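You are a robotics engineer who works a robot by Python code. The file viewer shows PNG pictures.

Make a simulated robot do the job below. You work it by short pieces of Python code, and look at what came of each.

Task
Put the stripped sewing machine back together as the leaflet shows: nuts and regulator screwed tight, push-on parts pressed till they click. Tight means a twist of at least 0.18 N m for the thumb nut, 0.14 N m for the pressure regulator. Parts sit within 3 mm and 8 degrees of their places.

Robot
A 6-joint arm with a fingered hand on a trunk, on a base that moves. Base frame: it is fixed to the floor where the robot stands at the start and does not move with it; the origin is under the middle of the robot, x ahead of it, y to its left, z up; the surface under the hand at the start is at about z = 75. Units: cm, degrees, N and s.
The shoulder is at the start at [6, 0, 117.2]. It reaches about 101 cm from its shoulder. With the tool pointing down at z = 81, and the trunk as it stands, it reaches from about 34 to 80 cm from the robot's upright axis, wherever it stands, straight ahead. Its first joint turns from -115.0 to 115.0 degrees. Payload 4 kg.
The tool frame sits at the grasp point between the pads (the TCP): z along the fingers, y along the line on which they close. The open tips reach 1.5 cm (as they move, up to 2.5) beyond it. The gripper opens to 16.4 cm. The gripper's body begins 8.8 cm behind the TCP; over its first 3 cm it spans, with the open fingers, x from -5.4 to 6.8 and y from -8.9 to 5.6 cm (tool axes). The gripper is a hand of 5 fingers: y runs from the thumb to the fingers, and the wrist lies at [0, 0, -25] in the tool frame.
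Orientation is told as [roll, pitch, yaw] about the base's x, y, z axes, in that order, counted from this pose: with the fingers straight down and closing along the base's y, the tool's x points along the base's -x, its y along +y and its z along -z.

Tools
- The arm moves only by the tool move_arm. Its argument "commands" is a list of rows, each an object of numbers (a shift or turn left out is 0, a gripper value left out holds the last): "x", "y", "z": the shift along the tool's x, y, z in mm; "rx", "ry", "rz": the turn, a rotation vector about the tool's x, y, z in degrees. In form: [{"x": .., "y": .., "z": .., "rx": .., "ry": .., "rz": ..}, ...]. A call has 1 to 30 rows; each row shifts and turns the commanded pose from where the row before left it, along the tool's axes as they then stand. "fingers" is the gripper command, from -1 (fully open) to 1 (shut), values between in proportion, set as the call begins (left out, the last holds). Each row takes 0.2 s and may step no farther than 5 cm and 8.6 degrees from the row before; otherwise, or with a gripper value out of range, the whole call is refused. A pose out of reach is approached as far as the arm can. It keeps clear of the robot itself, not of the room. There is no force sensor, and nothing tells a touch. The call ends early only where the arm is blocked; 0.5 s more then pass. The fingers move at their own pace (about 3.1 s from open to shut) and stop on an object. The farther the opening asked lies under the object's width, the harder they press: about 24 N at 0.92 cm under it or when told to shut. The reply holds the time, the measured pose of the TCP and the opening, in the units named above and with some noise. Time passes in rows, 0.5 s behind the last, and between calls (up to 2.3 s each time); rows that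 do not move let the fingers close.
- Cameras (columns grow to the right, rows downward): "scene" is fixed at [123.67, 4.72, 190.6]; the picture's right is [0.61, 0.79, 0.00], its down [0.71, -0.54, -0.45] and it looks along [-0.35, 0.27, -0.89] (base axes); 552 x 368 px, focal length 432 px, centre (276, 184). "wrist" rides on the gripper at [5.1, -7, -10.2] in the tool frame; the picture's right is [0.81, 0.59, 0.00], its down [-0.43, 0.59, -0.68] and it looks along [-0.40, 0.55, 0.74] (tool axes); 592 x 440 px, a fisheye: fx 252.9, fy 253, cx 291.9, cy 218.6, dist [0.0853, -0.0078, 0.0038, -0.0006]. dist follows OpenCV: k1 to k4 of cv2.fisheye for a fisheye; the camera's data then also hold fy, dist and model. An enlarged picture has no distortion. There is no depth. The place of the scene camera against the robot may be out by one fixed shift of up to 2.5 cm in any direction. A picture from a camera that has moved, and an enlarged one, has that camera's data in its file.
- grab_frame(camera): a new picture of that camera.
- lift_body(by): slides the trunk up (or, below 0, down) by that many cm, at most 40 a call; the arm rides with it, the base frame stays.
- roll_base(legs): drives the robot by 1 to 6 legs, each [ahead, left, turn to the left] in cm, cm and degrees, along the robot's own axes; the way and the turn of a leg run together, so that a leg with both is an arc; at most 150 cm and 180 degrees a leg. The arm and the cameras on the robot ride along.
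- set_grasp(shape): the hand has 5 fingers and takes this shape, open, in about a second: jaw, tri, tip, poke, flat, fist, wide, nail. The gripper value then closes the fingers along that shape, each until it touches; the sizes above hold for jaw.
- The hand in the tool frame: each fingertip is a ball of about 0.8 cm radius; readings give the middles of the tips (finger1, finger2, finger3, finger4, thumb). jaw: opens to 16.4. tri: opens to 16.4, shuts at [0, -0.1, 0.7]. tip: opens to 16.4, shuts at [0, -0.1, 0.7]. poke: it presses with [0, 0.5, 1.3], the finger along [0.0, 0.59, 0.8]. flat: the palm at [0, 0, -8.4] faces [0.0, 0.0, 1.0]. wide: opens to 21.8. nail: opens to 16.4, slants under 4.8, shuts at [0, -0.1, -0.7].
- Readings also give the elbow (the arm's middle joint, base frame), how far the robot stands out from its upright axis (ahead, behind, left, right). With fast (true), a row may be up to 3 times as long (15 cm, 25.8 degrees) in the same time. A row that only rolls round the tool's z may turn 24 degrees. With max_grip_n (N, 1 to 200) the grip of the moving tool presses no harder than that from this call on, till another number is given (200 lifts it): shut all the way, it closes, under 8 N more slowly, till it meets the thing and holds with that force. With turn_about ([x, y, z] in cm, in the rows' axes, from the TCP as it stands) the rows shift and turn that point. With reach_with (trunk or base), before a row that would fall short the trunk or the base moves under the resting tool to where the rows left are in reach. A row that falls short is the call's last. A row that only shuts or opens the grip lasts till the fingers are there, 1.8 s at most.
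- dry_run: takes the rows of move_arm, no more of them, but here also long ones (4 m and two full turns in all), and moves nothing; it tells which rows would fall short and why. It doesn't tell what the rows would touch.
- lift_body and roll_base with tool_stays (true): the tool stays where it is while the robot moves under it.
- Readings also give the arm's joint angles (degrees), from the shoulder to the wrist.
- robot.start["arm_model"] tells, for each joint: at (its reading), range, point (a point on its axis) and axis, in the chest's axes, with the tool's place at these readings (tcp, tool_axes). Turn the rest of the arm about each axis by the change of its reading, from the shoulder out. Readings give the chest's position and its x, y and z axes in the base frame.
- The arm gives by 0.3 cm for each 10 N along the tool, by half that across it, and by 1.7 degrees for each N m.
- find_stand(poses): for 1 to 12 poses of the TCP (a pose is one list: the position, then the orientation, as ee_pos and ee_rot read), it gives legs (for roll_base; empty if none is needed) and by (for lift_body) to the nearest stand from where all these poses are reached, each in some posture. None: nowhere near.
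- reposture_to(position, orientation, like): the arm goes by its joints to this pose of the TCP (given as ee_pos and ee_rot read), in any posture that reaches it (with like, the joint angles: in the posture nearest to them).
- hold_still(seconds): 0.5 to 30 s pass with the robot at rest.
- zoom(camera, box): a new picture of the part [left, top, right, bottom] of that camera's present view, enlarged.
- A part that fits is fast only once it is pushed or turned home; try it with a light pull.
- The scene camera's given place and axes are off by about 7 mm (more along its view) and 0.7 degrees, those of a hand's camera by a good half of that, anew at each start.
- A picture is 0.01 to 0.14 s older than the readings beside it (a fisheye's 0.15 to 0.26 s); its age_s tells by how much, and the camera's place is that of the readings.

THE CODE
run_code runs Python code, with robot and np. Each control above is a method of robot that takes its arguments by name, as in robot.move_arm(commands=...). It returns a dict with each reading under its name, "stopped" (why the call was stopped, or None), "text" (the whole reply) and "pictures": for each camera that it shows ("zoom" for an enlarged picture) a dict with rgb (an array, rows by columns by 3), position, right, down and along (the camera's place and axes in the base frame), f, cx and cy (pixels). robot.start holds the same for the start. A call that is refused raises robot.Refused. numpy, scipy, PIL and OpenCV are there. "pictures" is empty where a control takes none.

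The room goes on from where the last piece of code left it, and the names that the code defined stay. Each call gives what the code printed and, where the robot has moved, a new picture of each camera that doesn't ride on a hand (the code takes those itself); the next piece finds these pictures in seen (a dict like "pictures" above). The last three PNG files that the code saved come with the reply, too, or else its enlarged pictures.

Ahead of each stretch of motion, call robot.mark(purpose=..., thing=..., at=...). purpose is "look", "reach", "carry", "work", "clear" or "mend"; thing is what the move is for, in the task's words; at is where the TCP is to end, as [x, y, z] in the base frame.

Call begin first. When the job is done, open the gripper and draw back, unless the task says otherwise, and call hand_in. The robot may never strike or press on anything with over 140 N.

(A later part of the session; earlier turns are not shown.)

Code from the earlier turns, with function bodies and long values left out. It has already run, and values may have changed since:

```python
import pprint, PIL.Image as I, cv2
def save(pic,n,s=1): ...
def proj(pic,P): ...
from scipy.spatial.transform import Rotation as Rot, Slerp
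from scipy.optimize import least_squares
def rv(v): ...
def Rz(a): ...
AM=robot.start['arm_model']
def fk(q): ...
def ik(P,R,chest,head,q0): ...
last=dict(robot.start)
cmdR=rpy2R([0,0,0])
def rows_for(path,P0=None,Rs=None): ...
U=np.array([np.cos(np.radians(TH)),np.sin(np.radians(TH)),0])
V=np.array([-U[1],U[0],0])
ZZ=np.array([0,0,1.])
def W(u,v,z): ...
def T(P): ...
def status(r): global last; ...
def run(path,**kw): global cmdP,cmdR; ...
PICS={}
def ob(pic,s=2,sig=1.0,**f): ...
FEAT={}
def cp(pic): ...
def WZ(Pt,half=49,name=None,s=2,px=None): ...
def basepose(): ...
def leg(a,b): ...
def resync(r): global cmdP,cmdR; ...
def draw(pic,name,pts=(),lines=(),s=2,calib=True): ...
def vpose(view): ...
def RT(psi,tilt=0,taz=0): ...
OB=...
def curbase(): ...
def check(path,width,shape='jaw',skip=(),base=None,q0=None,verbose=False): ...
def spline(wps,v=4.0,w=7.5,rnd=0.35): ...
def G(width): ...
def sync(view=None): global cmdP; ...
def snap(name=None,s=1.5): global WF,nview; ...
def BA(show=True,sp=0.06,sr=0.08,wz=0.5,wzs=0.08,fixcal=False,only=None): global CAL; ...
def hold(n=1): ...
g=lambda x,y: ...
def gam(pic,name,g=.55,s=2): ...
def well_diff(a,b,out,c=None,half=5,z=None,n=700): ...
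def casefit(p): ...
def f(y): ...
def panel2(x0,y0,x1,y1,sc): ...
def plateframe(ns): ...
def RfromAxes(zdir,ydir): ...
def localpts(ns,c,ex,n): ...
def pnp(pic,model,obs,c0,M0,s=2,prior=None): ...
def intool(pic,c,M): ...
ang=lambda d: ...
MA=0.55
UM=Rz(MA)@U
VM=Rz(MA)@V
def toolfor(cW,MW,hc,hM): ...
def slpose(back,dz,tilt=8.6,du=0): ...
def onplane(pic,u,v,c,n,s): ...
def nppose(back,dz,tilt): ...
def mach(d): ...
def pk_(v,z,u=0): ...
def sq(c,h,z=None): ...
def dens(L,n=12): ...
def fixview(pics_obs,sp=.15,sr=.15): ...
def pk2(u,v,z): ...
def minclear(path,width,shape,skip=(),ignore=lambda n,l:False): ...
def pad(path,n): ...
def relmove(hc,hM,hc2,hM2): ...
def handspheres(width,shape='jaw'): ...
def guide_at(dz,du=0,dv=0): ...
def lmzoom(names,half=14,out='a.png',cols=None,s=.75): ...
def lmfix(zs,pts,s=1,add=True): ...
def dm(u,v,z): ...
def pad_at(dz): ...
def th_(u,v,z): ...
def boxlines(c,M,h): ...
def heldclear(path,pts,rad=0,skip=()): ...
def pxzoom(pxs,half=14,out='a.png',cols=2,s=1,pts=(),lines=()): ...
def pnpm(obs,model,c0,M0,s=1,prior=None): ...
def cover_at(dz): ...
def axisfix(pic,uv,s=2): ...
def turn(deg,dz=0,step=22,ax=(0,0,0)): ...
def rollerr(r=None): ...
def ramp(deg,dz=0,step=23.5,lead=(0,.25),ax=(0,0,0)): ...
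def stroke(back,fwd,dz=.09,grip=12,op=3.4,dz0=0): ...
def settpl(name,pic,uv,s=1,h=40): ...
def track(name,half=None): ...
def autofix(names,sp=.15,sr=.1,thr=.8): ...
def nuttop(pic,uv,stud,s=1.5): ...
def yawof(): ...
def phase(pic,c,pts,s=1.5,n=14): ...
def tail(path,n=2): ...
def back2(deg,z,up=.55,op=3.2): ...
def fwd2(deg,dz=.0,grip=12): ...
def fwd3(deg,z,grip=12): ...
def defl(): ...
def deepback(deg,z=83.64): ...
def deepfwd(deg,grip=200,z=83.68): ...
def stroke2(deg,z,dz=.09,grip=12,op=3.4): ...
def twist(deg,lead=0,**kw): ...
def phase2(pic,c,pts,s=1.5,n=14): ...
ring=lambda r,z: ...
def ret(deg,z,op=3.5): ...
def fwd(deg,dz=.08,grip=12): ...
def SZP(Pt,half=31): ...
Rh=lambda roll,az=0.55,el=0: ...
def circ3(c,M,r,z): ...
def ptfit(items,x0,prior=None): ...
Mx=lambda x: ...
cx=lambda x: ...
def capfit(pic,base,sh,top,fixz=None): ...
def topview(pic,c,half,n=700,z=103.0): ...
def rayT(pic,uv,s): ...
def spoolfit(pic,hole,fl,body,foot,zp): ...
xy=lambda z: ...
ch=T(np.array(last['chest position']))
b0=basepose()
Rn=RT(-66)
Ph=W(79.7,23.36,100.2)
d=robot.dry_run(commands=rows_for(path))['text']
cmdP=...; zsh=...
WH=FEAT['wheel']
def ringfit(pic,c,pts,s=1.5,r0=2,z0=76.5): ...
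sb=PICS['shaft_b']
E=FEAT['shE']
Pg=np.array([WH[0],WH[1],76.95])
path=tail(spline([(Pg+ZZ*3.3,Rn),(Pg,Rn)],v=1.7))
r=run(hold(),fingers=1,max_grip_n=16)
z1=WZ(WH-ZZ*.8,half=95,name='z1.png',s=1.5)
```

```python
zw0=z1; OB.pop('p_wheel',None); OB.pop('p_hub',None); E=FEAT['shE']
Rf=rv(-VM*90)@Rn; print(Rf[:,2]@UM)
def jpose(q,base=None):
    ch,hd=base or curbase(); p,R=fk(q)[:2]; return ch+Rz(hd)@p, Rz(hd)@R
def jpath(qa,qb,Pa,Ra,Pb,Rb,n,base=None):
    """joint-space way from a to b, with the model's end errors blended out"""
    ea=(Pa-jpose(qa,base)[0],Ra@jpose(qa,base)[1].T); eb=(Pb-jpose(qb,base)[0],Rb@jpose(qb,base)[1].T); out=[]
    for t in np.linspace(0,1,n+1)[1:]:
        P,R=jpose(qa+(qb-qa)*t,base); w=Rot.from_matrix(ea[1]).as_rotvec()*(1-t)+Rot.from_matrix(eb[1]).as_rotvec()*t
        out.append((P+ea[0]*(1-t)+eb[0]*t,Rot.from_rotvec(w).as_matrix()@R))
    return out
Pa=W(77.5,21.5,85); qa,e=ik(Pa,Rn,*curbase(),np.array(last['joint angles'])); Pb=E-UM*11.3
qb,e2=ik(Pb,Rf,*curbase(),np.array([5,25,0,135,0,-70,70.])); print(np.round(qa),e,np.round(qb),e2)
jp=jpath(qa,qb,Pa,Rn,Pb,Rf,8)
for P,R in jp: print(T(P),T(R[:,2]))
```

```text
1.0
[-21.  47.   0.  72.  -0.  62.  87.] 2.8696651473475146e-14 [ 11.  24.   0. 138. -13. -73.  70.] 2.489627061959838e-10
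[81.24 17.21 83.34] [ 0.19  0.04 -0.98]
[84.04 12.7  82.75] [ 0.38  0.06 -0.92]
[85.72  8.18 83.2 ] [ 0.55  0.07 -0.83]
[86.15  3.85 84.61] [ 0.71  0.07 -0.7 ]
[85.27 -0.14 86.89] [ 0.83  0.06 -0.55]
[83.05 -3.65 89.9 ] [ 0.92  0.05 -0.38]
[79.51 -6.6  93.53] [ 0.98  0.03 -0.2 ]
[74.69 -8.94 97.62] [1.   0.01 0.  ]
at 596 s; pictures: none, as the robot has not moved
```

```python
def armaz(P,base=None):
    ch,hd=base or curbase(); s=ch+Rz(hd)@np.array(AM['point'][0]); return ang(P-s)
def pitched(R0_,theta,az):
    e=np.cos(np.radians(az))*U+np.sin(np.radians(az))*V; return rv(np.cross(-ZZ,e)*theta)@R0_
def swing(pts,R0_,th,azend,blend=(.7,1),base=None):
    """way-points with the hand pitched by th[i] in the arm's plane; the azimuth blends to azend"""
    out=[]
    for P,t in zip(pts,th):
        a=armaz(P,base); f=np.clip((t/90-blend[0])/(blend[1]-blend[0]),0,1); out.append((P,pitched(R0_,t,a+(azend-a)*f)))
    return out
pts=[W(81.3,23.3,80),W(77,20,86),W(74.5,12,91.5),W(73.5,3,95.5),W(73.5,-6,97.4),Pb]
wps=swing(pts,Rn,[0,8,33,58,82,90],MA); print(np.degrees(Rot.from_matrix(wps[-1][1]@Rf.T).magnitude()))
path=tail(spline(wps,v=4,w=7)); print(len(path)); q=check(path,7.0,verbose=True)
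print(heldclear(path[2:],[[3.75*np.cos(t),3.75*np.sin(t),2.05] for t in np.arange(0,6.3,.3)],0))
print(robot.dry_run(commands=rows_for(path))['text'])
```

```text
4.611899393877028e-15
18
[81.54 23.33 78.85] [-22.  60.   0.  58.  -0.  63.  87.] 0.0 [(2.2, 'table', 'nail'), (2.3, 'leaf', 'palm')]
[79.82 22.17 82.06] [-21.  51.   0.  69.  -0.  58.  87.] 0.0 [(3.8, 'leaf', 'f2'), (5.2, 'p_rack', 'nail')]
[77.8  20.5  84.92] [-21.  42.   0.  81.  -0.  51.  86.] 0.0 [(5.8, 'leaf', 'f2'), (7.2, 'p_rack', 'nail')]
[76.47 18.24 87.18] [-19.  33.   0.  92.  -1.  41.  86.] 0.0 [(7.9, 'leaf', 'f2'), (8.7, 'p_rack', 'nail')]
[75.77 16.07 88.7 ] [-18.  27.   0. 101.  -2.  32.  85.] 0.0 [(9.0, 'leaf', 'f1'), (9.7, 'p_rack', 'nail')]
[75.11 13.89 90.18] [-16.  21.   0. 109.  -2.  22.  83.] 0.0 [(10.0, 'leaf', 'f1'), (10.8, 'p_rack', 'nail')]
[74.57 11.62 91.53] [-14.  17.   0. 116.  -4.  13.  83.] 0.0 [(11.1, 'leaf', 'f1'), (11.7, 'p_ten', 'nail')]
[74.2   9.29 92.7 ] [-12.  13.   0. 122. -16.   4.  93.] 0.0 [(12.1, 'leaf', 'f1'), (12.4, 'p_ten', 'nail')]
[73.93  6.91 93.76] [-10.  11.   0. 128.  14.  -5.  61.] 0.0 [(13.0, 'p_ten', 'nail'), (13.1, 'leaf', 'f1')]
[73.69  4.53 94.77] [ -7.   9.   0. 132.   3. -15.  69.] 0.0 [(13.1, 'shaft', 'f2'), (13.2, 'p_ten', 'nail')]
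[73.55  2.12 95.59] [ -5.   9.   0. 136.   0. -25.  70.] 0.0 [(12.0, 'shaft', 'nail'), (13.7, 'p_ten', 'nail')]
[73.5  -0.32 96.2 ] [ -2.  10.   0. 139.  -2. -35.  69.] 0.0 [(10.9, 'shaft', 'nail'), (14.1, 'pillar', 'nail')]
[73.5  -2.78 96.72] [  1.  12.   0. 140.  -3. -46.  69.] 0.0 [(10.4, 'shaft', 'nail'), (14.4, 'pillar', 'nail')]
[73.53 -5.24 97.23] [  5.  16.   0. 141.  -6. -57.  68.] 0.0 [(10.4, 'shaft', 'nail'), (14.8, 'pillar', 'nail')]
[74.2  -7.72 97.53] [  9.  21.   0. 139. -10. -68.  69.] 0.0 [(10.3, 'shaft', 'nail'), (14.6, 'p_rack', 'f4')]
[74.63 -8.79 97.61] [ 11.  24.   0. 138. -13. -73.  70.] 0.0 [(10.2, 'shaft', 'nail'), (14.4, 'p_rack', 'f4')]
[74.68 -8.91 97.62] [ 11.  24.   0. 138. -13. -73.  70.] 0.0 [(10.2, 'shaft', 'nail'), (14.3, 'pillar', 'nail')]
[74.69 -8.94 97.62] [ 11.  24.   0. 138. -13. -73.  70.] 0.0 [(10.2, 'shaft', 'nail'), (14.3, 'pillar', 'nail')]
ikerr 0.00 q end [ 11.  24.   0. 138. -13. -73.  70.] j6 [-73.  63.] maxstep 32.0 [(2.2, 'table', 'nail'), (2.3, 'leaf', 'palm'), (4.4, 'p_rack', 'tip3'), (6.6, 'p_cap', 'f4')]
(6.7, 'p_rack')
would fall short: row 9, 10, 11, 12, 13, 14, 15, 16 (row 9: the arm can't take that pose from this posture; short by 1.6 cm and 4.0 degrees; another posture of the arm reaches the last pose; with reach_with the robot looks for a place from which the rows are in reach)
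fingertips at the last pose, as now bent (base frame): [[72.3, 22.2, 100.7], [74.2, 17.4, 101.3], [74.9, 15.6, 96.6], [73.5, 19.1, 93.3], [71.9, 23.1, 95.8]]
at 596 s; pictures: scene
```

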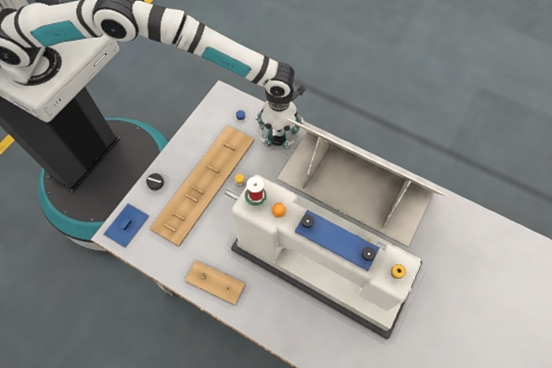

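```python
def curbase():
    ax=np.array(last['chest axes']); return np.array(last['chest position']),float(np.degrees(np.arctan2(ax[0][1],ax[0][0])))
print(curbase(),last['robot x, y, heading'],last['chest axes'])
q0=np.array(last['joint angles']); Pm,Rm=jpose(q0); print('model err',T(Pm-cmdP),np.degrees(Rot.from_matrix(Rm@cmdR.T).as_rotvec()))
def exact(path,j5a,j5b,q0,base=None,lim=25):
    """re-solve the rows near the straight wrist with joint 5 held on a smooth line; position, elevation and roll are kept"""
    base=base or curbase(); q=np.array(q0,float); out=[]; qs=[]
    for P,R in path:
        qi,e=ik(P,R,base[0],base[1],np.r_[q[:4],0,q[5],q[6]] if abs(q[5])<lim else q)
        if abs(qi[5])<lim:
            def f(x):
                p,r=jpose(np.array([x[0],x[1],0,x[2],0,x[3],x[4]]),base); return np.r_[p-P,10*Rot.from_matrix(r@R.T).as_rotvec()]
            x=least_squares(lambda x: f(x)*np.array([30,30,30,1,1,1]),q[[0,1,3,5,6]]).x; qi=np.array([x[0],x[1],0,x[2],0,x[3],x[4]]); R=jpose(qi,base)[1]
        q=qi; out.append((P,R)); qs.append(qi)
    return out,np.array(qs)
p2,qs=exact(path,0,0,q0); print(np.round(qs)); print([round(np.degrees(Rot.from_matrix(a[1].T@b[1]).magnitude()),1) for a,b in zip(p2,p2[1:])])
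print(robot.dry_run(commands=rows_for(p2))['text'])
```

```text
(array([ 10.35,   1.93, 104.42]), 21.482210317838764) [10.32, 1.81, 21.3] [[0.9305, 0.3662, -0.0023], [-0.3662, 0.9305, -0.0019], [0.0014, 0.0026, 1.0]]
model err [-0.09  0.01  0.34] [ 0.31 -0.24  0.29]
[[-21.  60.   0.  58.  -0.  63.  87.]
 [-21.  51.   0.  69.  -0.  58.  87.]
 [-20.  42.   0.  81.  -0.  51.  86.]
 [-19.  33.   0.  92.  -1.  41.  86.]
 [-18.  27.   0. 101.  -2.  32.  85.]
 [-15.  21.   0. 109.   0.  22.  81.]
 [-13.  17.   0. 116.   0.  13.  79.]
 [-11.  13.   0. 122.   0.   4.  77.]
 [ -9.  11.   0. 128.   0.  -5.  75.]
 [ -7.   9.   0. 132.   0. -15.  72.]
 [ -4.   9.   0. 136.   0. -25.  70.]
 [ -2.  10.   0. 139.  -2. -35.  69.]
 [  2.  12.   0. 140.  -4. -46.  69.]
 [  5.  16.   0. 141.  -6. -57.  68.]
 [  9.  21.   0. 139. -10. -68.  69.]
 [ 11.  24.   0. 138. -13. -73.  70.]
 [ 12.  24.   0. 138. -13. -73.  70.]
 [ 12.  24.   0. 138. -13. -73.  70.]]
[np.float64(2.7), np.float64(4.1), np.float64(6.6), np.float64(6.8), np.float64(6.8), np.float64(6.8), np.float64(6.8), np.float64(6.8), np.float64(6.9), np.float64(6.9), np.float64(6.8), np.float64(6.8), np.float64(6.8), np.float64(6.7), np.float64(3.4), np.float64(0.0), np.float64(0.0)]
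every row is in reach
fingertips at the last pose, as now bent (base frame): [[72.3, 22.2, 100.7], [74.2, 17.4, 101.3], [74.9, 15.6, 96.6], [73.5, 19.1, 93.3], [71.9, 23.1, 95.8]]
at 596 s; pictures: scene
```

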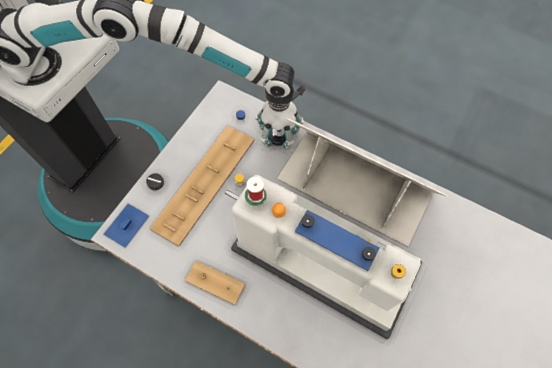

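```python
import inspect
print(len(p2)); print(T(p2[-1][0]) if not isinstance(p2[-1],dict) else p2[-1])
```

```text
18
[74.69 -8.94 97.62]
at 596 s; pictures: none, as the robot has not moved
```

```python
for P,R in p2: print(T(P),np.round([T(R[:,2])]).ravel()*0+T(R[:,2]),T(R[:,0]))
print(list(OB.keys()))
```

```text
[81.54 23.33 78.85] [ 0.  0. -1.] [0.91 0.41 0.  ]
[79.82 22.17 82.06] [ 0.05  0.02 -1.  ] [0.91 0.41 0.05]
[77.8  20.5  84.92] [ 0.11  0.04 -0.99] [0.91 0.4  0.12]
[76.47 18.24 87.18] [ 0.22  0.07 -0.97] [0.89 0.4  0.23]
[75.77 16.07 88.7 ] [ 0.33  0.09 -0.94] [0.85 0.39 0.34]
[75.11 13.89 90.18] [ 0.44  0.12 -0.89] [0.81 0.38 0.45]
[74.57 11.62 91.53] [ 0.54  0.13 -0.83] [0.75 0.37 0.55]
[74.2   9.29 92.7 ] [ 0.64  0.13 -0.76] [0.68 0.37 0.63]
[73.93  6.91 93.76] [ 0.72  0.12 -0.68] [0.61 0.36 0.71]
[73.69  4.53 94.77] [ 0.8   0.09 -0.59] [0.53 0.37 0.77]
[73.55  2.12 95.59] [ 0.87  0.07 -0.5 ] [0.44 0.37 0.82]
[73.5  -0.32 96.2 ] [ 0.92  0.04 -0.39] [0.35 0.38 0.86]
[73.5  -2.78 96.72] [ 0.96  0.02 -0.29] [0.26 0.4  0.88]
[73.53 -5.24 97.23] [ 0.98 -0.   -0.17] [0.16 0.41 0.9 ]
[74.2  -7.72 97.53] [ 1.    0.   -0.06] [0.05 0.41 0.91]
[74.63 -8.79 97.61] [ 1.    0.01 -0.  ] [-0.    0.4   0.92]
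[74.68 -8.91 97.62] [ 1.    0.01 -0.  ] [-0.    0.4   0.92]
[74.69 -8.94 97.62] [ 1.    0.01 -0.  ] [-0.    0.4   0.92]
['table', 'plate', 'bed', 'pillar', 'arm', 'head', 'tray', 'stA', 'stB', 'stR', 'shaft', 'foot', 'fillet', 'gstud', 'gpin', 'tstud', 'dshaft', 'leaf', 'gusA0', 'gusA1', 'gusA2', 'gusA3', 'gusA4', 'gusB0', 'gusB1', 'gusB2', 'gusB3', 'gusB4', 'p_cap', 'p_ten', 'p_dial', 'p_rack', 'p_face', 'guide', 'guide2', 'trayF', 'trayR', 'trayA', 'trayB', 'pad', 'cover', 'nutG', 'nutA', 'nutB', 'reg', 'ocap', 'p_board', 'pinC', 'pinR', 'felt', 'spool']
at 596 s; pictures: none, as the robot has not moved
```

```python
a=panel2(0,0,1600,1150,1.1)
I.fromarray(np.asarray(a).astype(np.uint8)).save('leaf.png')
save(zw0,'zw0.png',1.5)
f=robot.grab_frame(camera='scene')['pictures']['scene']; save(f,'sc.png',2)
```

```text
at 596 s; pictures: leaf.png, zw0.png, sc.png
```

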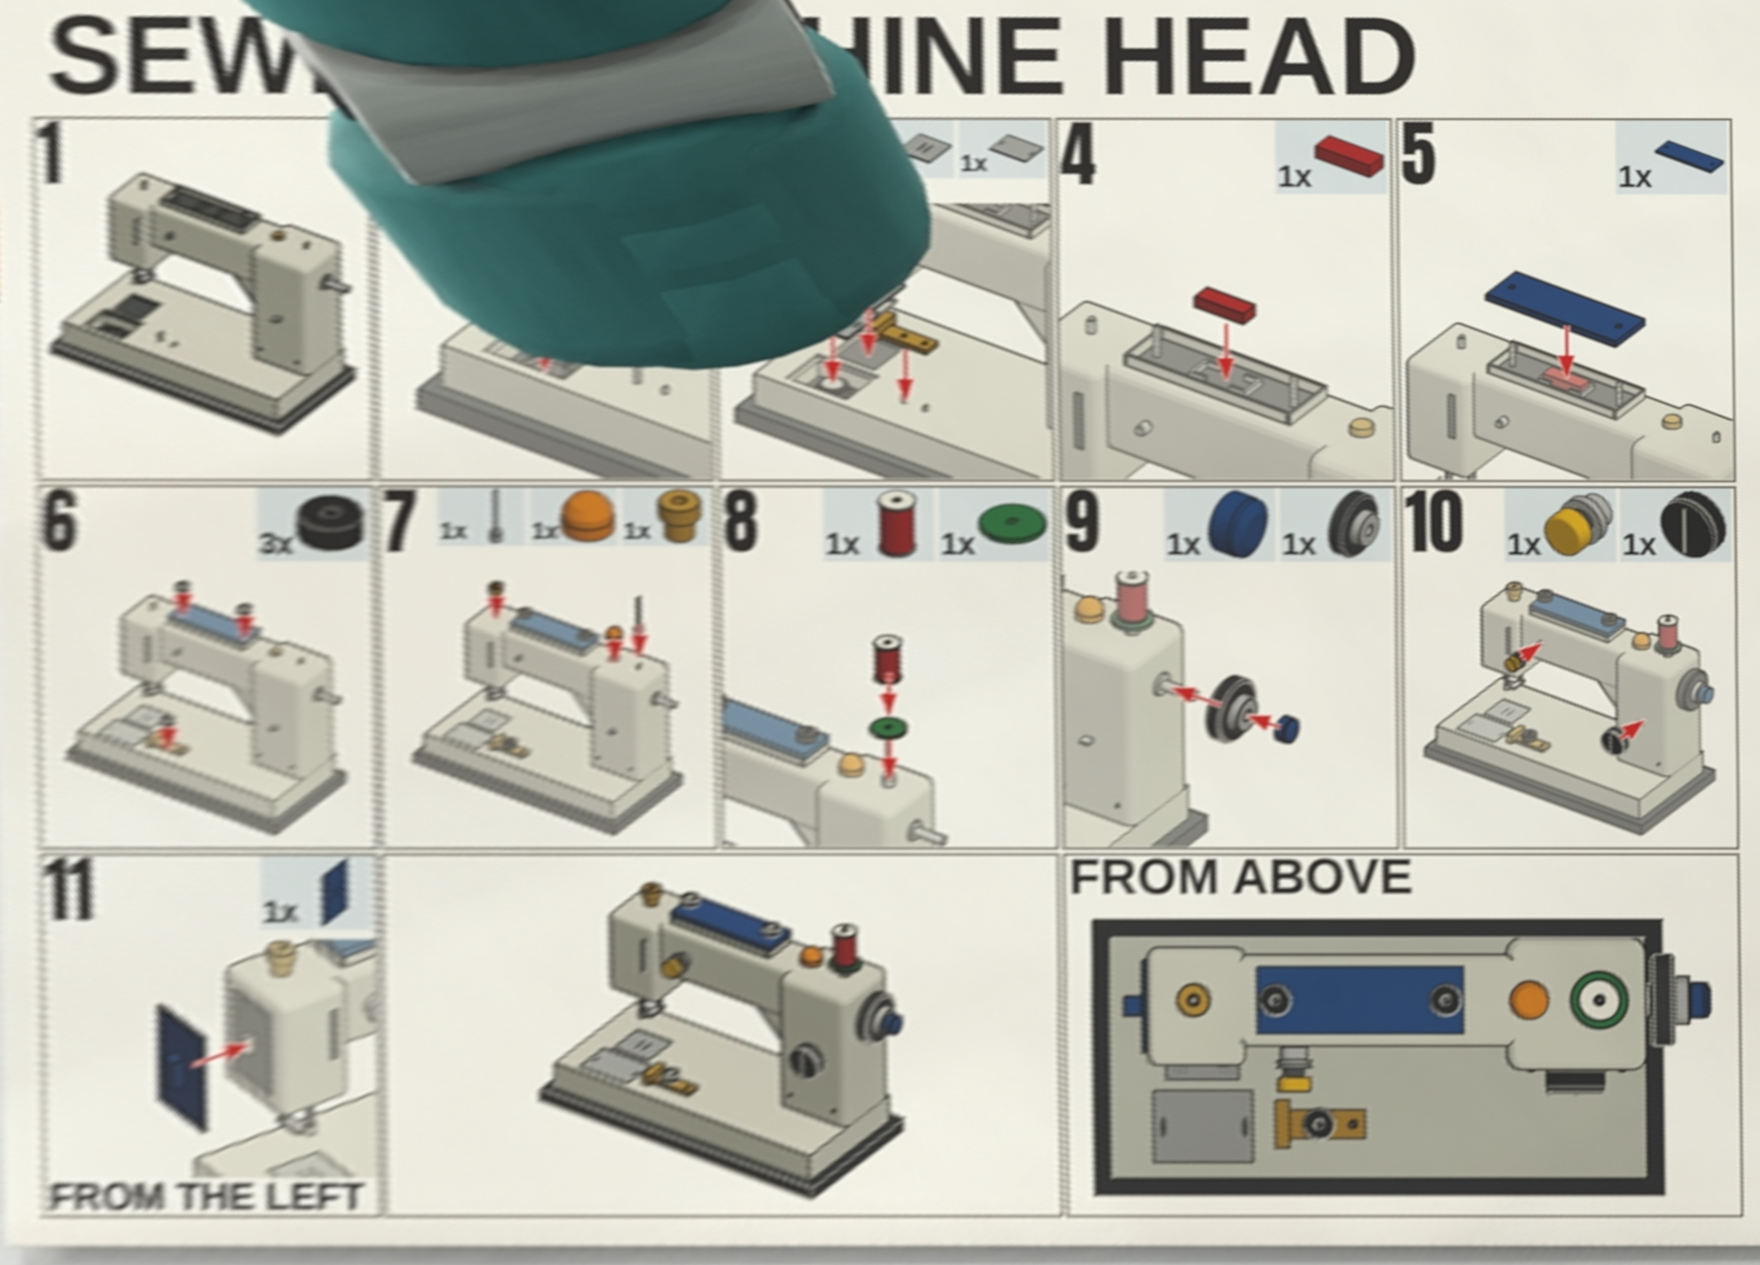

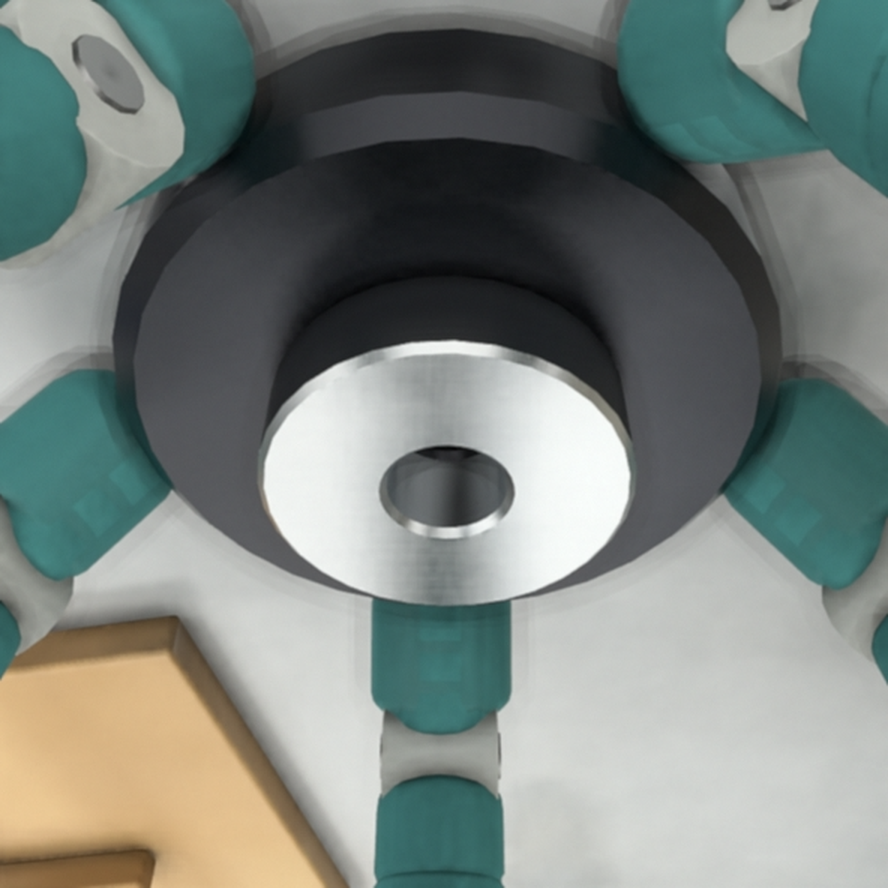

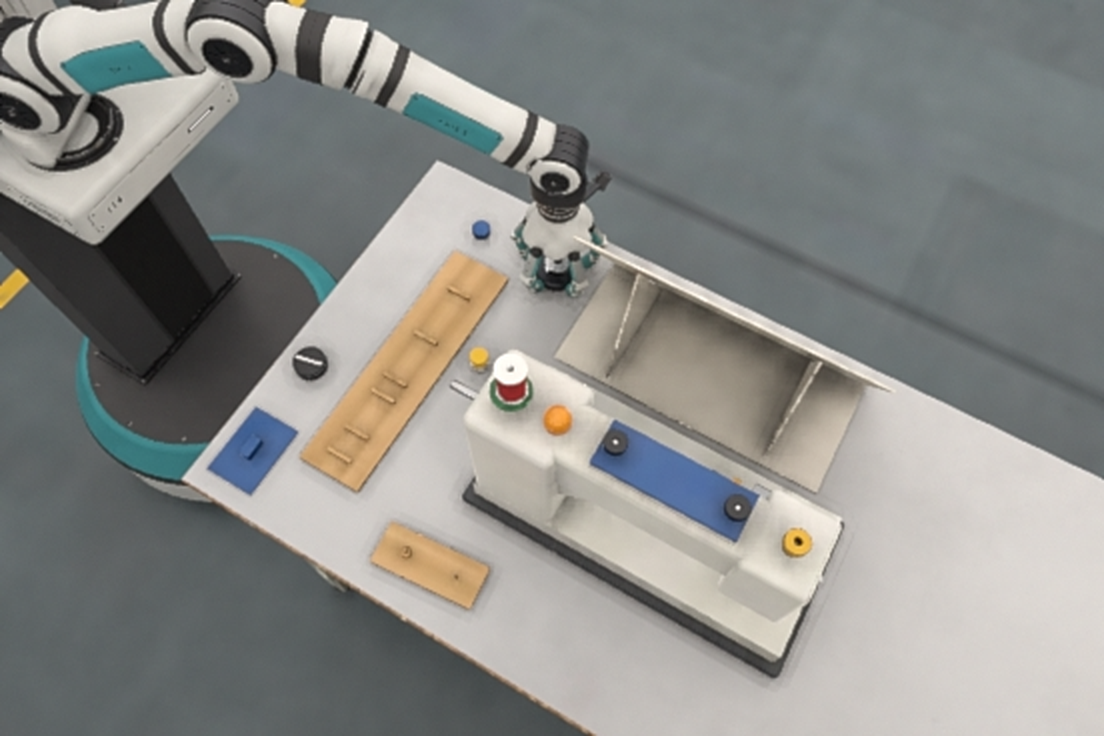

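```python
robot.mark(purpose='carry',thing='handwheel',at=[float(x) for x in p2[-1][0]])
r=run(p2)
defl()
snap('a.png')
zw1=robot.zoom(camera='wrist',box=zw0.get('box',None) or [float(x) for x in (proj(cp(WF),cmdP)[0]-100,proj(cp(WF),cmdP)[1]-100,proj(cp(WF),cmdP)[0]+100,proj(cp(WF),cmdP)[1]+100)])['pictures']['zoom']; zw1['view']=WF['view']
draw(zw1,'b.png',pts=['shE'],s=1.5)
print(zw0['f'],zw1['f'])
```

```text
t 599.5 stop None T [74.66 -8.9  97.47] err(uvz) [-0.04  0.04 -0.15] rot [89.2, 66.3, -68.4] rerr [-0.35  0.2   0.18] w 7.01 q [11.7, 24.3, 0.0, 137.8, -13.1, -72.3, 70.4]
defl [-1.1  1.2  0.3  1.   0. ] r [4.35 4.35 4.13 4.08 4.05] z [0.65 0.67 0.62 0.6  0.58] roll -0.25
728.1 687.9
at 599 s; pictures: scene, a.png, b.png
```

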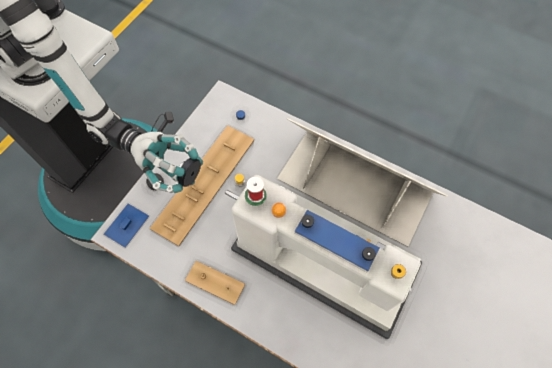

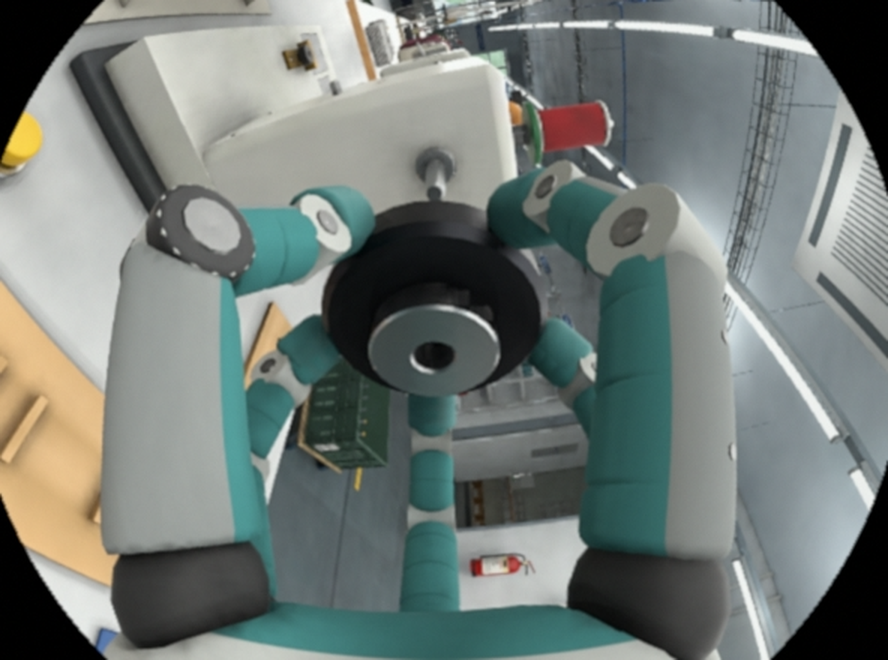

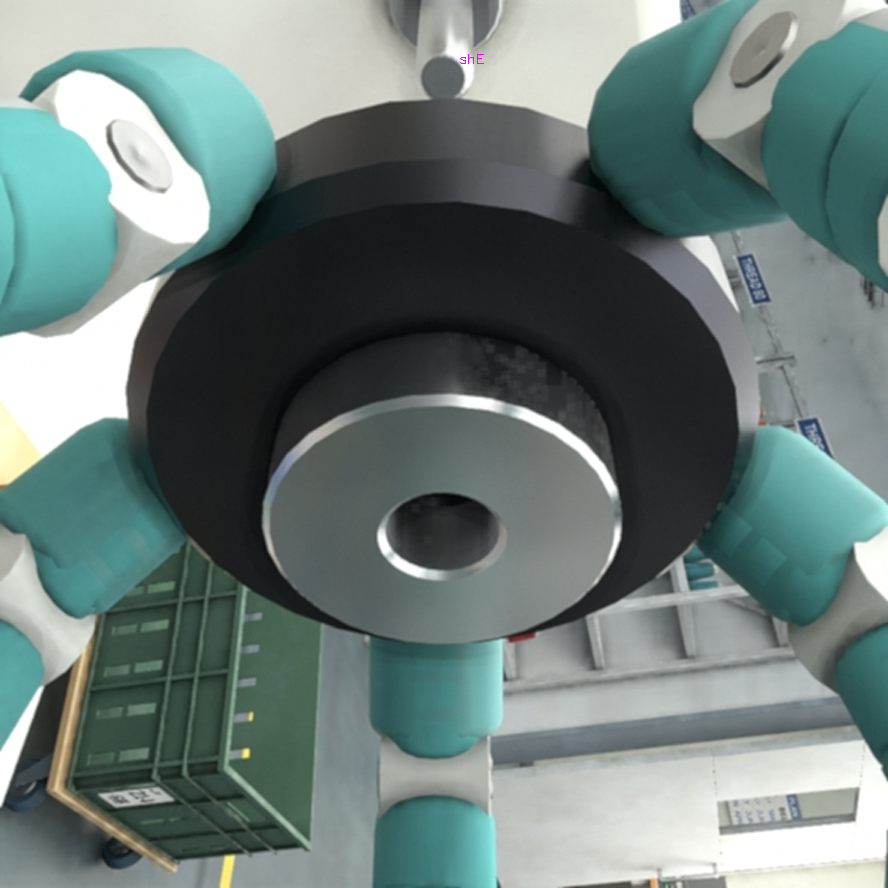

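```python
E=FEAT['shE']
zs1=WZ(E+UM*1.5,half=20); 
M=np.c_[VM,ZZ,UM]
draw(zs1,'a.png',pts=['shE'],lines=[circ3(E,M,.5,0),circ3(E,M,1.4,4.36)],s=1.5)
Pt,Rt=vpose(WF['view']); print(T(Pt),T(Rt[:,2]))
draw(zw1,'b.png',lines=[circ3(Pt,Rt,2,-1.26),circ3(Pt,Rt,.64,-1.26),circ3(Pt,Rt,3.75,2.05),circ3(Pt,Rt,3.75,0.6)],s=1.5)
zsc=SZP(E-UM*5,31); draw(zsc,'c.png',pts=['shE',Pt+Rt[:,2]*2.05],lines=[circ3(Pt,Rt,3.75,2.05),circ3(Pt,Rt,.64,2.05),[E-UM*12,E+UM*4.36]],s=2)
```

```text
[74.7  -8.98 97.45] [ 1.    0.01 -0.  ]
at 599 s; pictures: a.png, b.png, c.png
```

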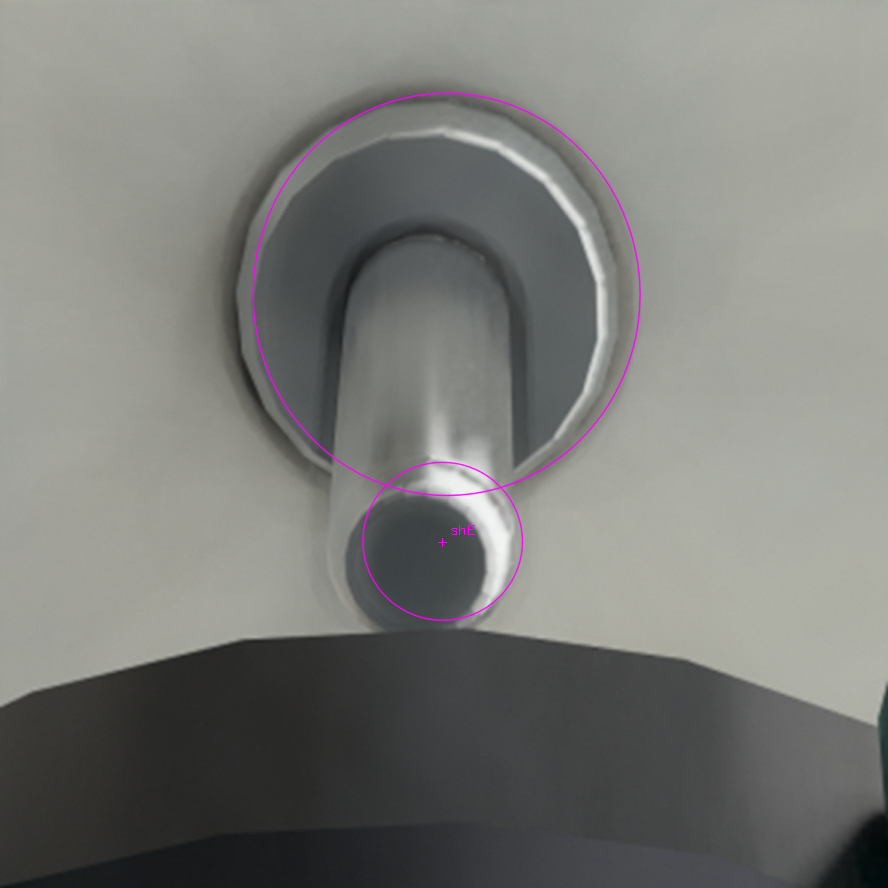

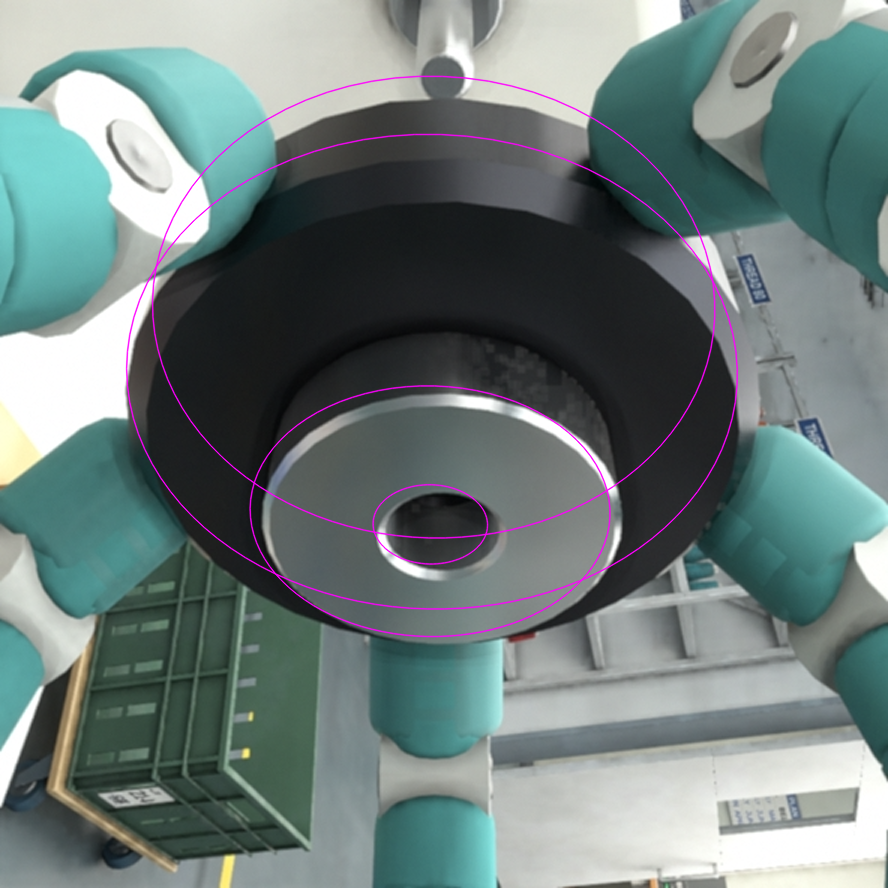

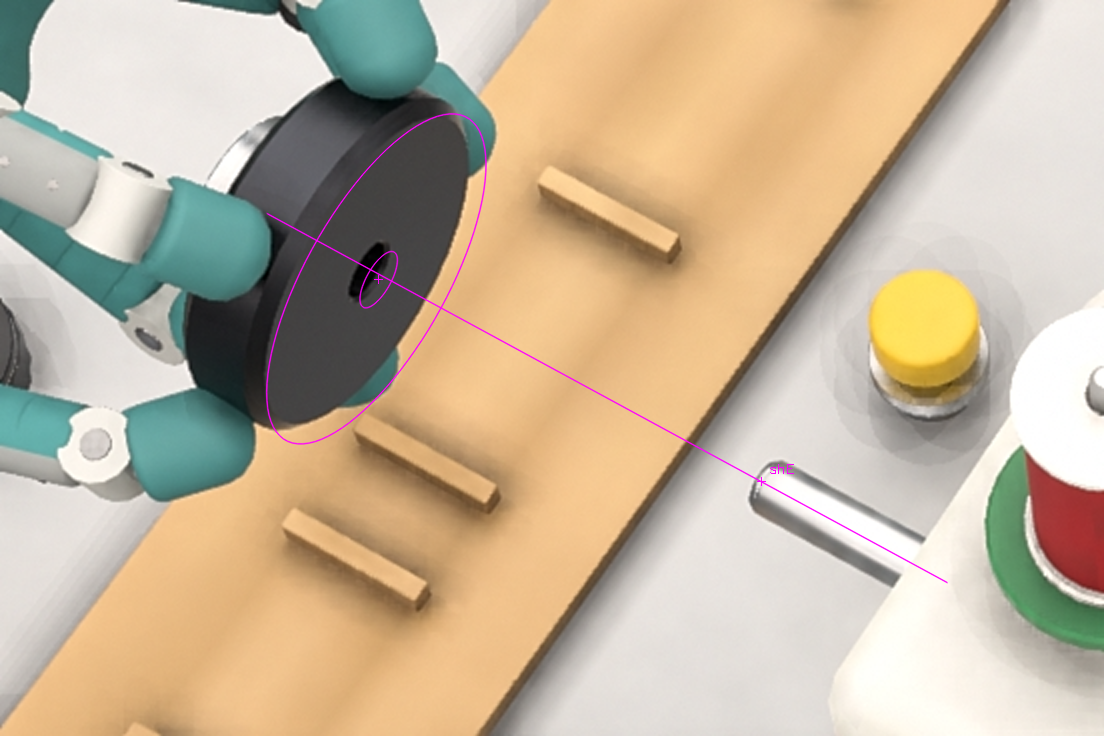

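```python
save(zs1,'a.png',1.5)
zh=WZ(Pt+Rt[:,2]*-1.26,half=52); save(zh,'b.png',1.5)
im=I.fromarray(zsc['rgb'].astype(np.uint8)).resize((552*4,368*4),I.BICUBIC)
A=im.crop((340,120,1040,900)); B=im.crop((1400,700,2100,1480)); m_=I.new('RGB',(1400,780)); m_.paste(A,(0,0)); m_.paste(B,(700,0)); m_.save('c.png')
```

```text
at 599 s; pictures: a.png, b.png, c.png
```

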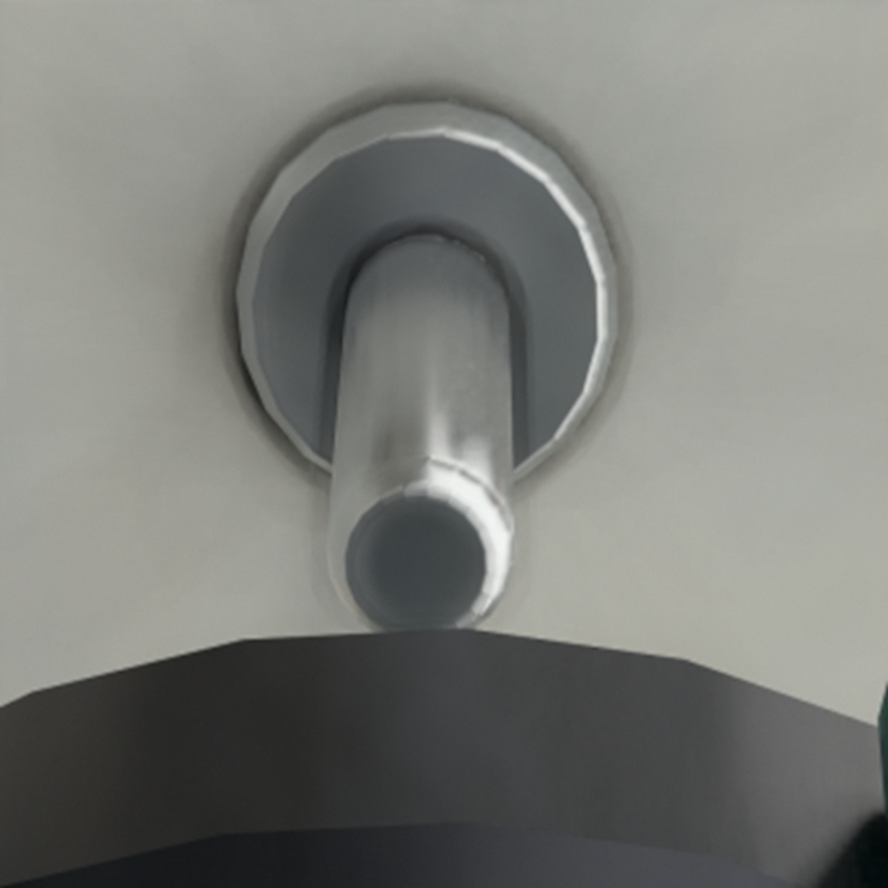

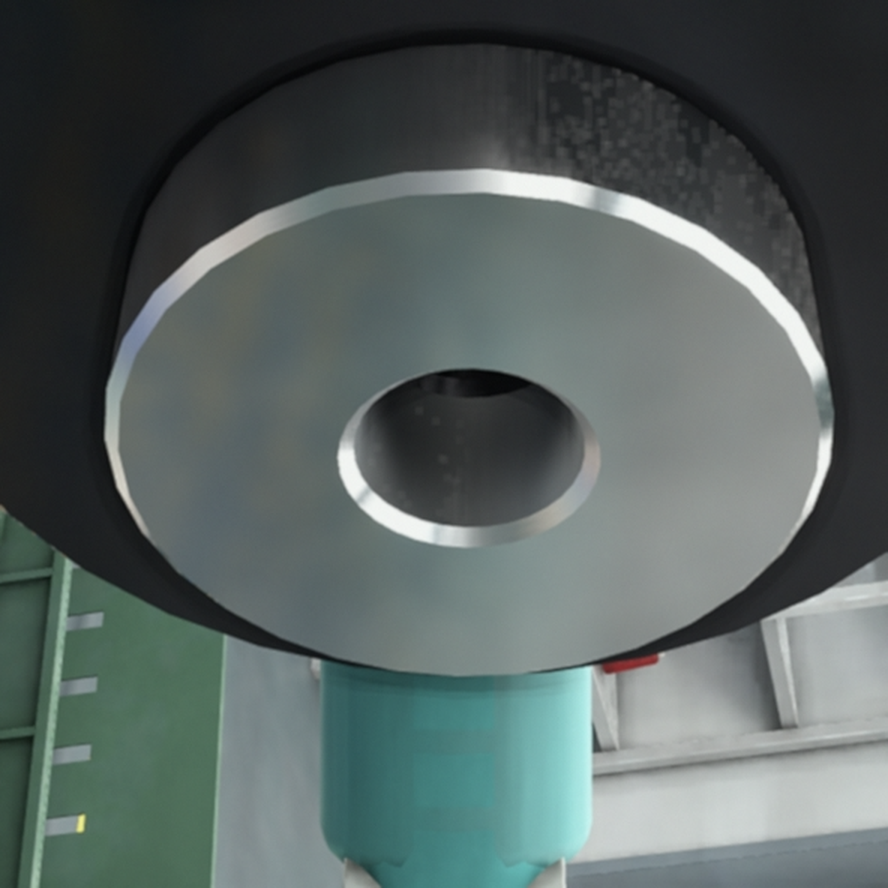

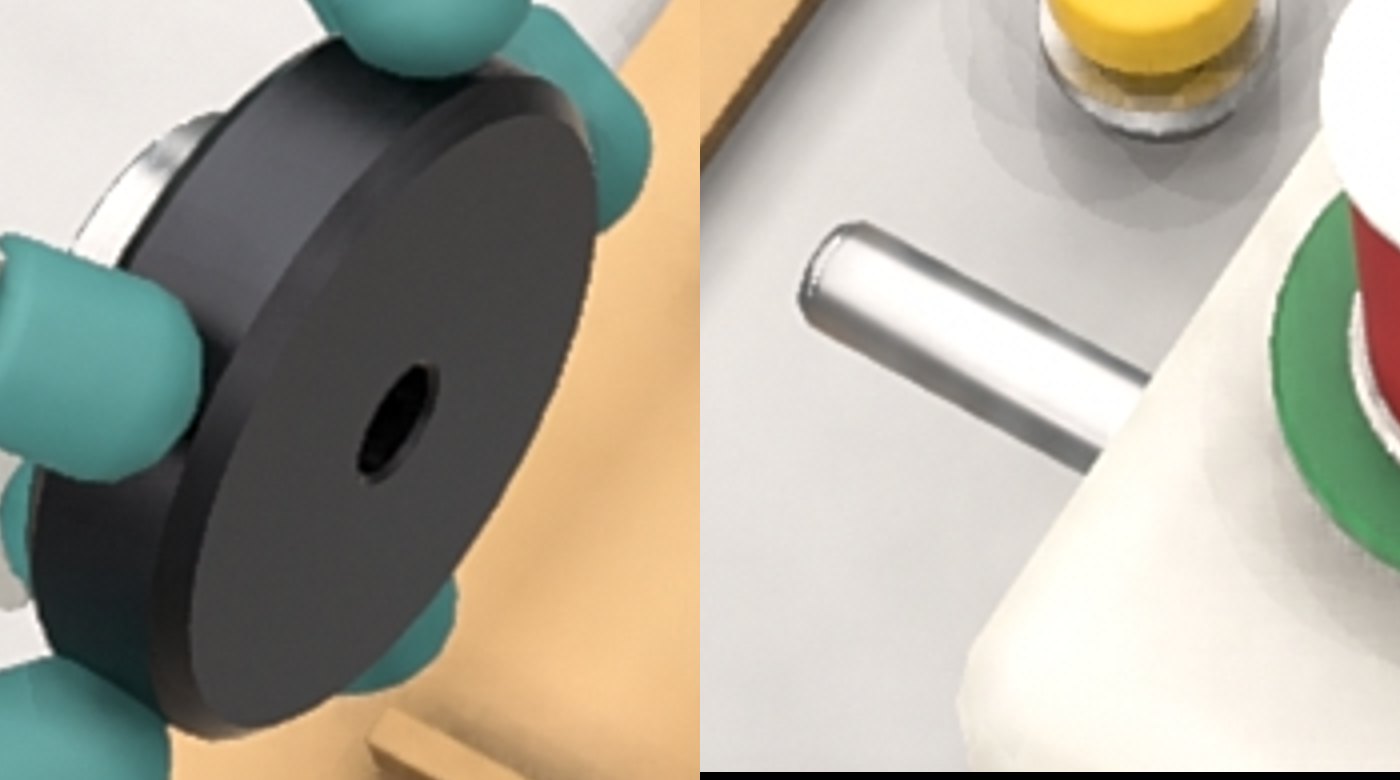

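```python
# dimensions from the table picture
P0_,R0w=vpose(zw0['view'])
hub0=[(266,470),(280,425),(340,372),(447,355),(550,372),(612,425),(630,475),(610,540),(540,590),(447,604),(350,590),(285,540)]
bore0=[(380,490),(395,462),(447,446),(500,463),(515,492),(495,526),(447,540),(398,525)]
face0=[(135,370),(160,275),(250,190),(350,150),(447,138),(545,150),(650,200),(735,280),(760,370),(735,475),(640,560),(190,505),(280,570)]
c0=W(81.94,23.37,74.9)
def mk(x,i):
    c=np.array([x[0],x[1],74.9]); return circ3(c,np.eye(3),*[(x[2],3.31),(x[3],3.31),(x[4],x[5])][i])
x=ptfit([(zw0,1.5,hub0,lambda x:mk(x,0)),(zw0,1.5,bore0,lambda x:mk(x,1)),(zw0,1.5,face0,lambda x:mk(x,2))],[c0[0],c0[1],1.95,.72,3.45,2.1]); print(x,'tool',R0w.T@(np.array([x[0],x[1],74.9+3.31])-P0_), R0w.T@ZZ)
dims=x[2:]
hub1=[(120,410),(135,352),(205,275),(310,218),(470,193),(610,215),(740,287),(800,358),(818,425),(790,535),(700,625),(470,675),(270,640),(160,560)]
bore1=[(337,456),(365,398),(470,368),(570,400),(601,455),(565,518),(470,547),(375,518)]
face1=[(147,415),(165,340),(250,255),(350,213),(441,203),(530,215),(640,265),(715,340),(739,420),(715,510),(640,590),(200,555),(280,605)]
def wp(x): 
    R=Rt@rv(np.array([x[3],x[4],0])); return Pt+Rt@x[:3],R
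def mk1(x,i):
    c,R=wp(x); return circ3(c,R,*[(dims[0],0),(dims[1],0),(dims[2],3.31-dims[3])][i])
x1=ptfit([(zh,1.5,hub1,lambda x:mk1(x,0)),(zh,1.5,bore1,lambda x:mk1(x,1)),(zw1,1.5,face1,lambda x:mk1(x,2))],[0,0,-1.26,0,0]); print(x1)
cw,Rw=wp(x1); ci=cw+Rw[:,2]*3.31; print('hub',T(cw),'inner',T(ci),'axis',np.degrees(T(Rw[:,2])),np.degrees(T(UM)))
# shaft
endf=[(346,565),(360,522),(417,496),(470,518),(486,565),(470,606),(375,621)]
col=[(255,300),(275,215),(330,163),(420,137),(500,156),(570,220),(595,300),(570,410),(280,410)]
def ms(x,i):
    c=E+M@x[:3]; return circ3(c,M,*[(x[3],0),(x[4],4.36)][i])
xs=ptfit([(zs1,1.5,endf,lambda x:ms(x,0)),(zs1,1.5,col,lambda x:ms(x,1))],[0,0,0,.44,1.25],prior=lambda x:[x[2]/.02]); print(xs,T(E+M@xs[:3]))
# scene
bs=onplane(zsc,340+398,120+423,ci,UM,4); print('scene bore on its plane',T(bs))
for uv in [(862,222),(806,322),(1148,374),(1087,475)]:
    print('shaft edge',T(onplane(zsc,uv[0]-700+1400,uv[1]+700,E,ZZ,4)))
print('scene bore at z of shaft',T(onplane(zsc,340+398,120+423,ci,ZZ,4)))
```

```text
rms px 1.63 sd [0.   0.   0.   0.   0.   0.01]
[67.61 51.86  1.94  0.72  3.51  2.13] tool [ 0.09  0.14 -1.32] [-0.  0. -1.]
rms px 2.38 sd [0.   0.01 0.01 0.1  0.09]
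[ 0.03  0.16 -1.35  0.03  0.  ]
hub [73.35 -9.14 97.55] inner [76.66 -9.1  97.54] axis [57.29  0.68 -0.3 ] [57.29  0.55  0.  ]
rms px 1.67 sd [0.01 0.   0.02 0.   0.  ]
[-0.09 -0.19 -0.02  0.44  1.25] [85.98 -8.92 97.43]
scene bore on its plane [76.66 -9.05 97.88]
shaft edge [86.07 -8.24 97.62]
shaft edge [86.2  -9.44 97.62]
shaft edge [89.42 -8.18 97.62]
shaft edge [89.49 -9.41 97.62]
scene bore at z of shaft [76.51 -8.93 97.54]
at 599 s; pictures: none, as the robot has not moved
```

```python
Rf=cmdR.copy()
read0=np.array(last['ee_pos']); cmd0=cmdP.copy()
Pn=cmd0+UM*8.4+VM*.08-ZZ*.11
robot.mark(purpose='carry',thing='handwheel',at=[float(x) for x in Pn+UM*5.3])
r=run(tail(spline([(Pn,Rf)],v=2.2)))
print('moved',M.T@(np.array(last['ee_pos'])-read0))
snap()
zsc2=SZP(E-UM*1,31)
zw2=WZ(cmdP,half=100)
Pt2,Rt2=vpose(WF['view']); ci2=Pt2+Rt2@(x1[:3]+np.array([0,0,3.31])); print(T(ci2))
im=I.fromarray(zsc2['rgb'].astype(np.uint8)).resize((552*4,368*4),I.BICUBIC); im.crop((600,300,1700,1200)).save('c.png')
save(zw2,'b.png',1.5)
```

```text
t 601.4 stop None T [83.07 -8.85 97.32] err(uvz) [-0.03 -0.07 -0.19] rot [90.2, 66.5, -67.7] rerr [-0.02 -0.09 -0.03] w 7.0 q [9.2, 31.5, 0.0, 123.5, -11.0, -65.5, 71.2]
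moved [-0.03 -0.15  8.41]
[85.11 -8.99 97.38]
at 601 s; pictures: scene, c.png, b.png
```

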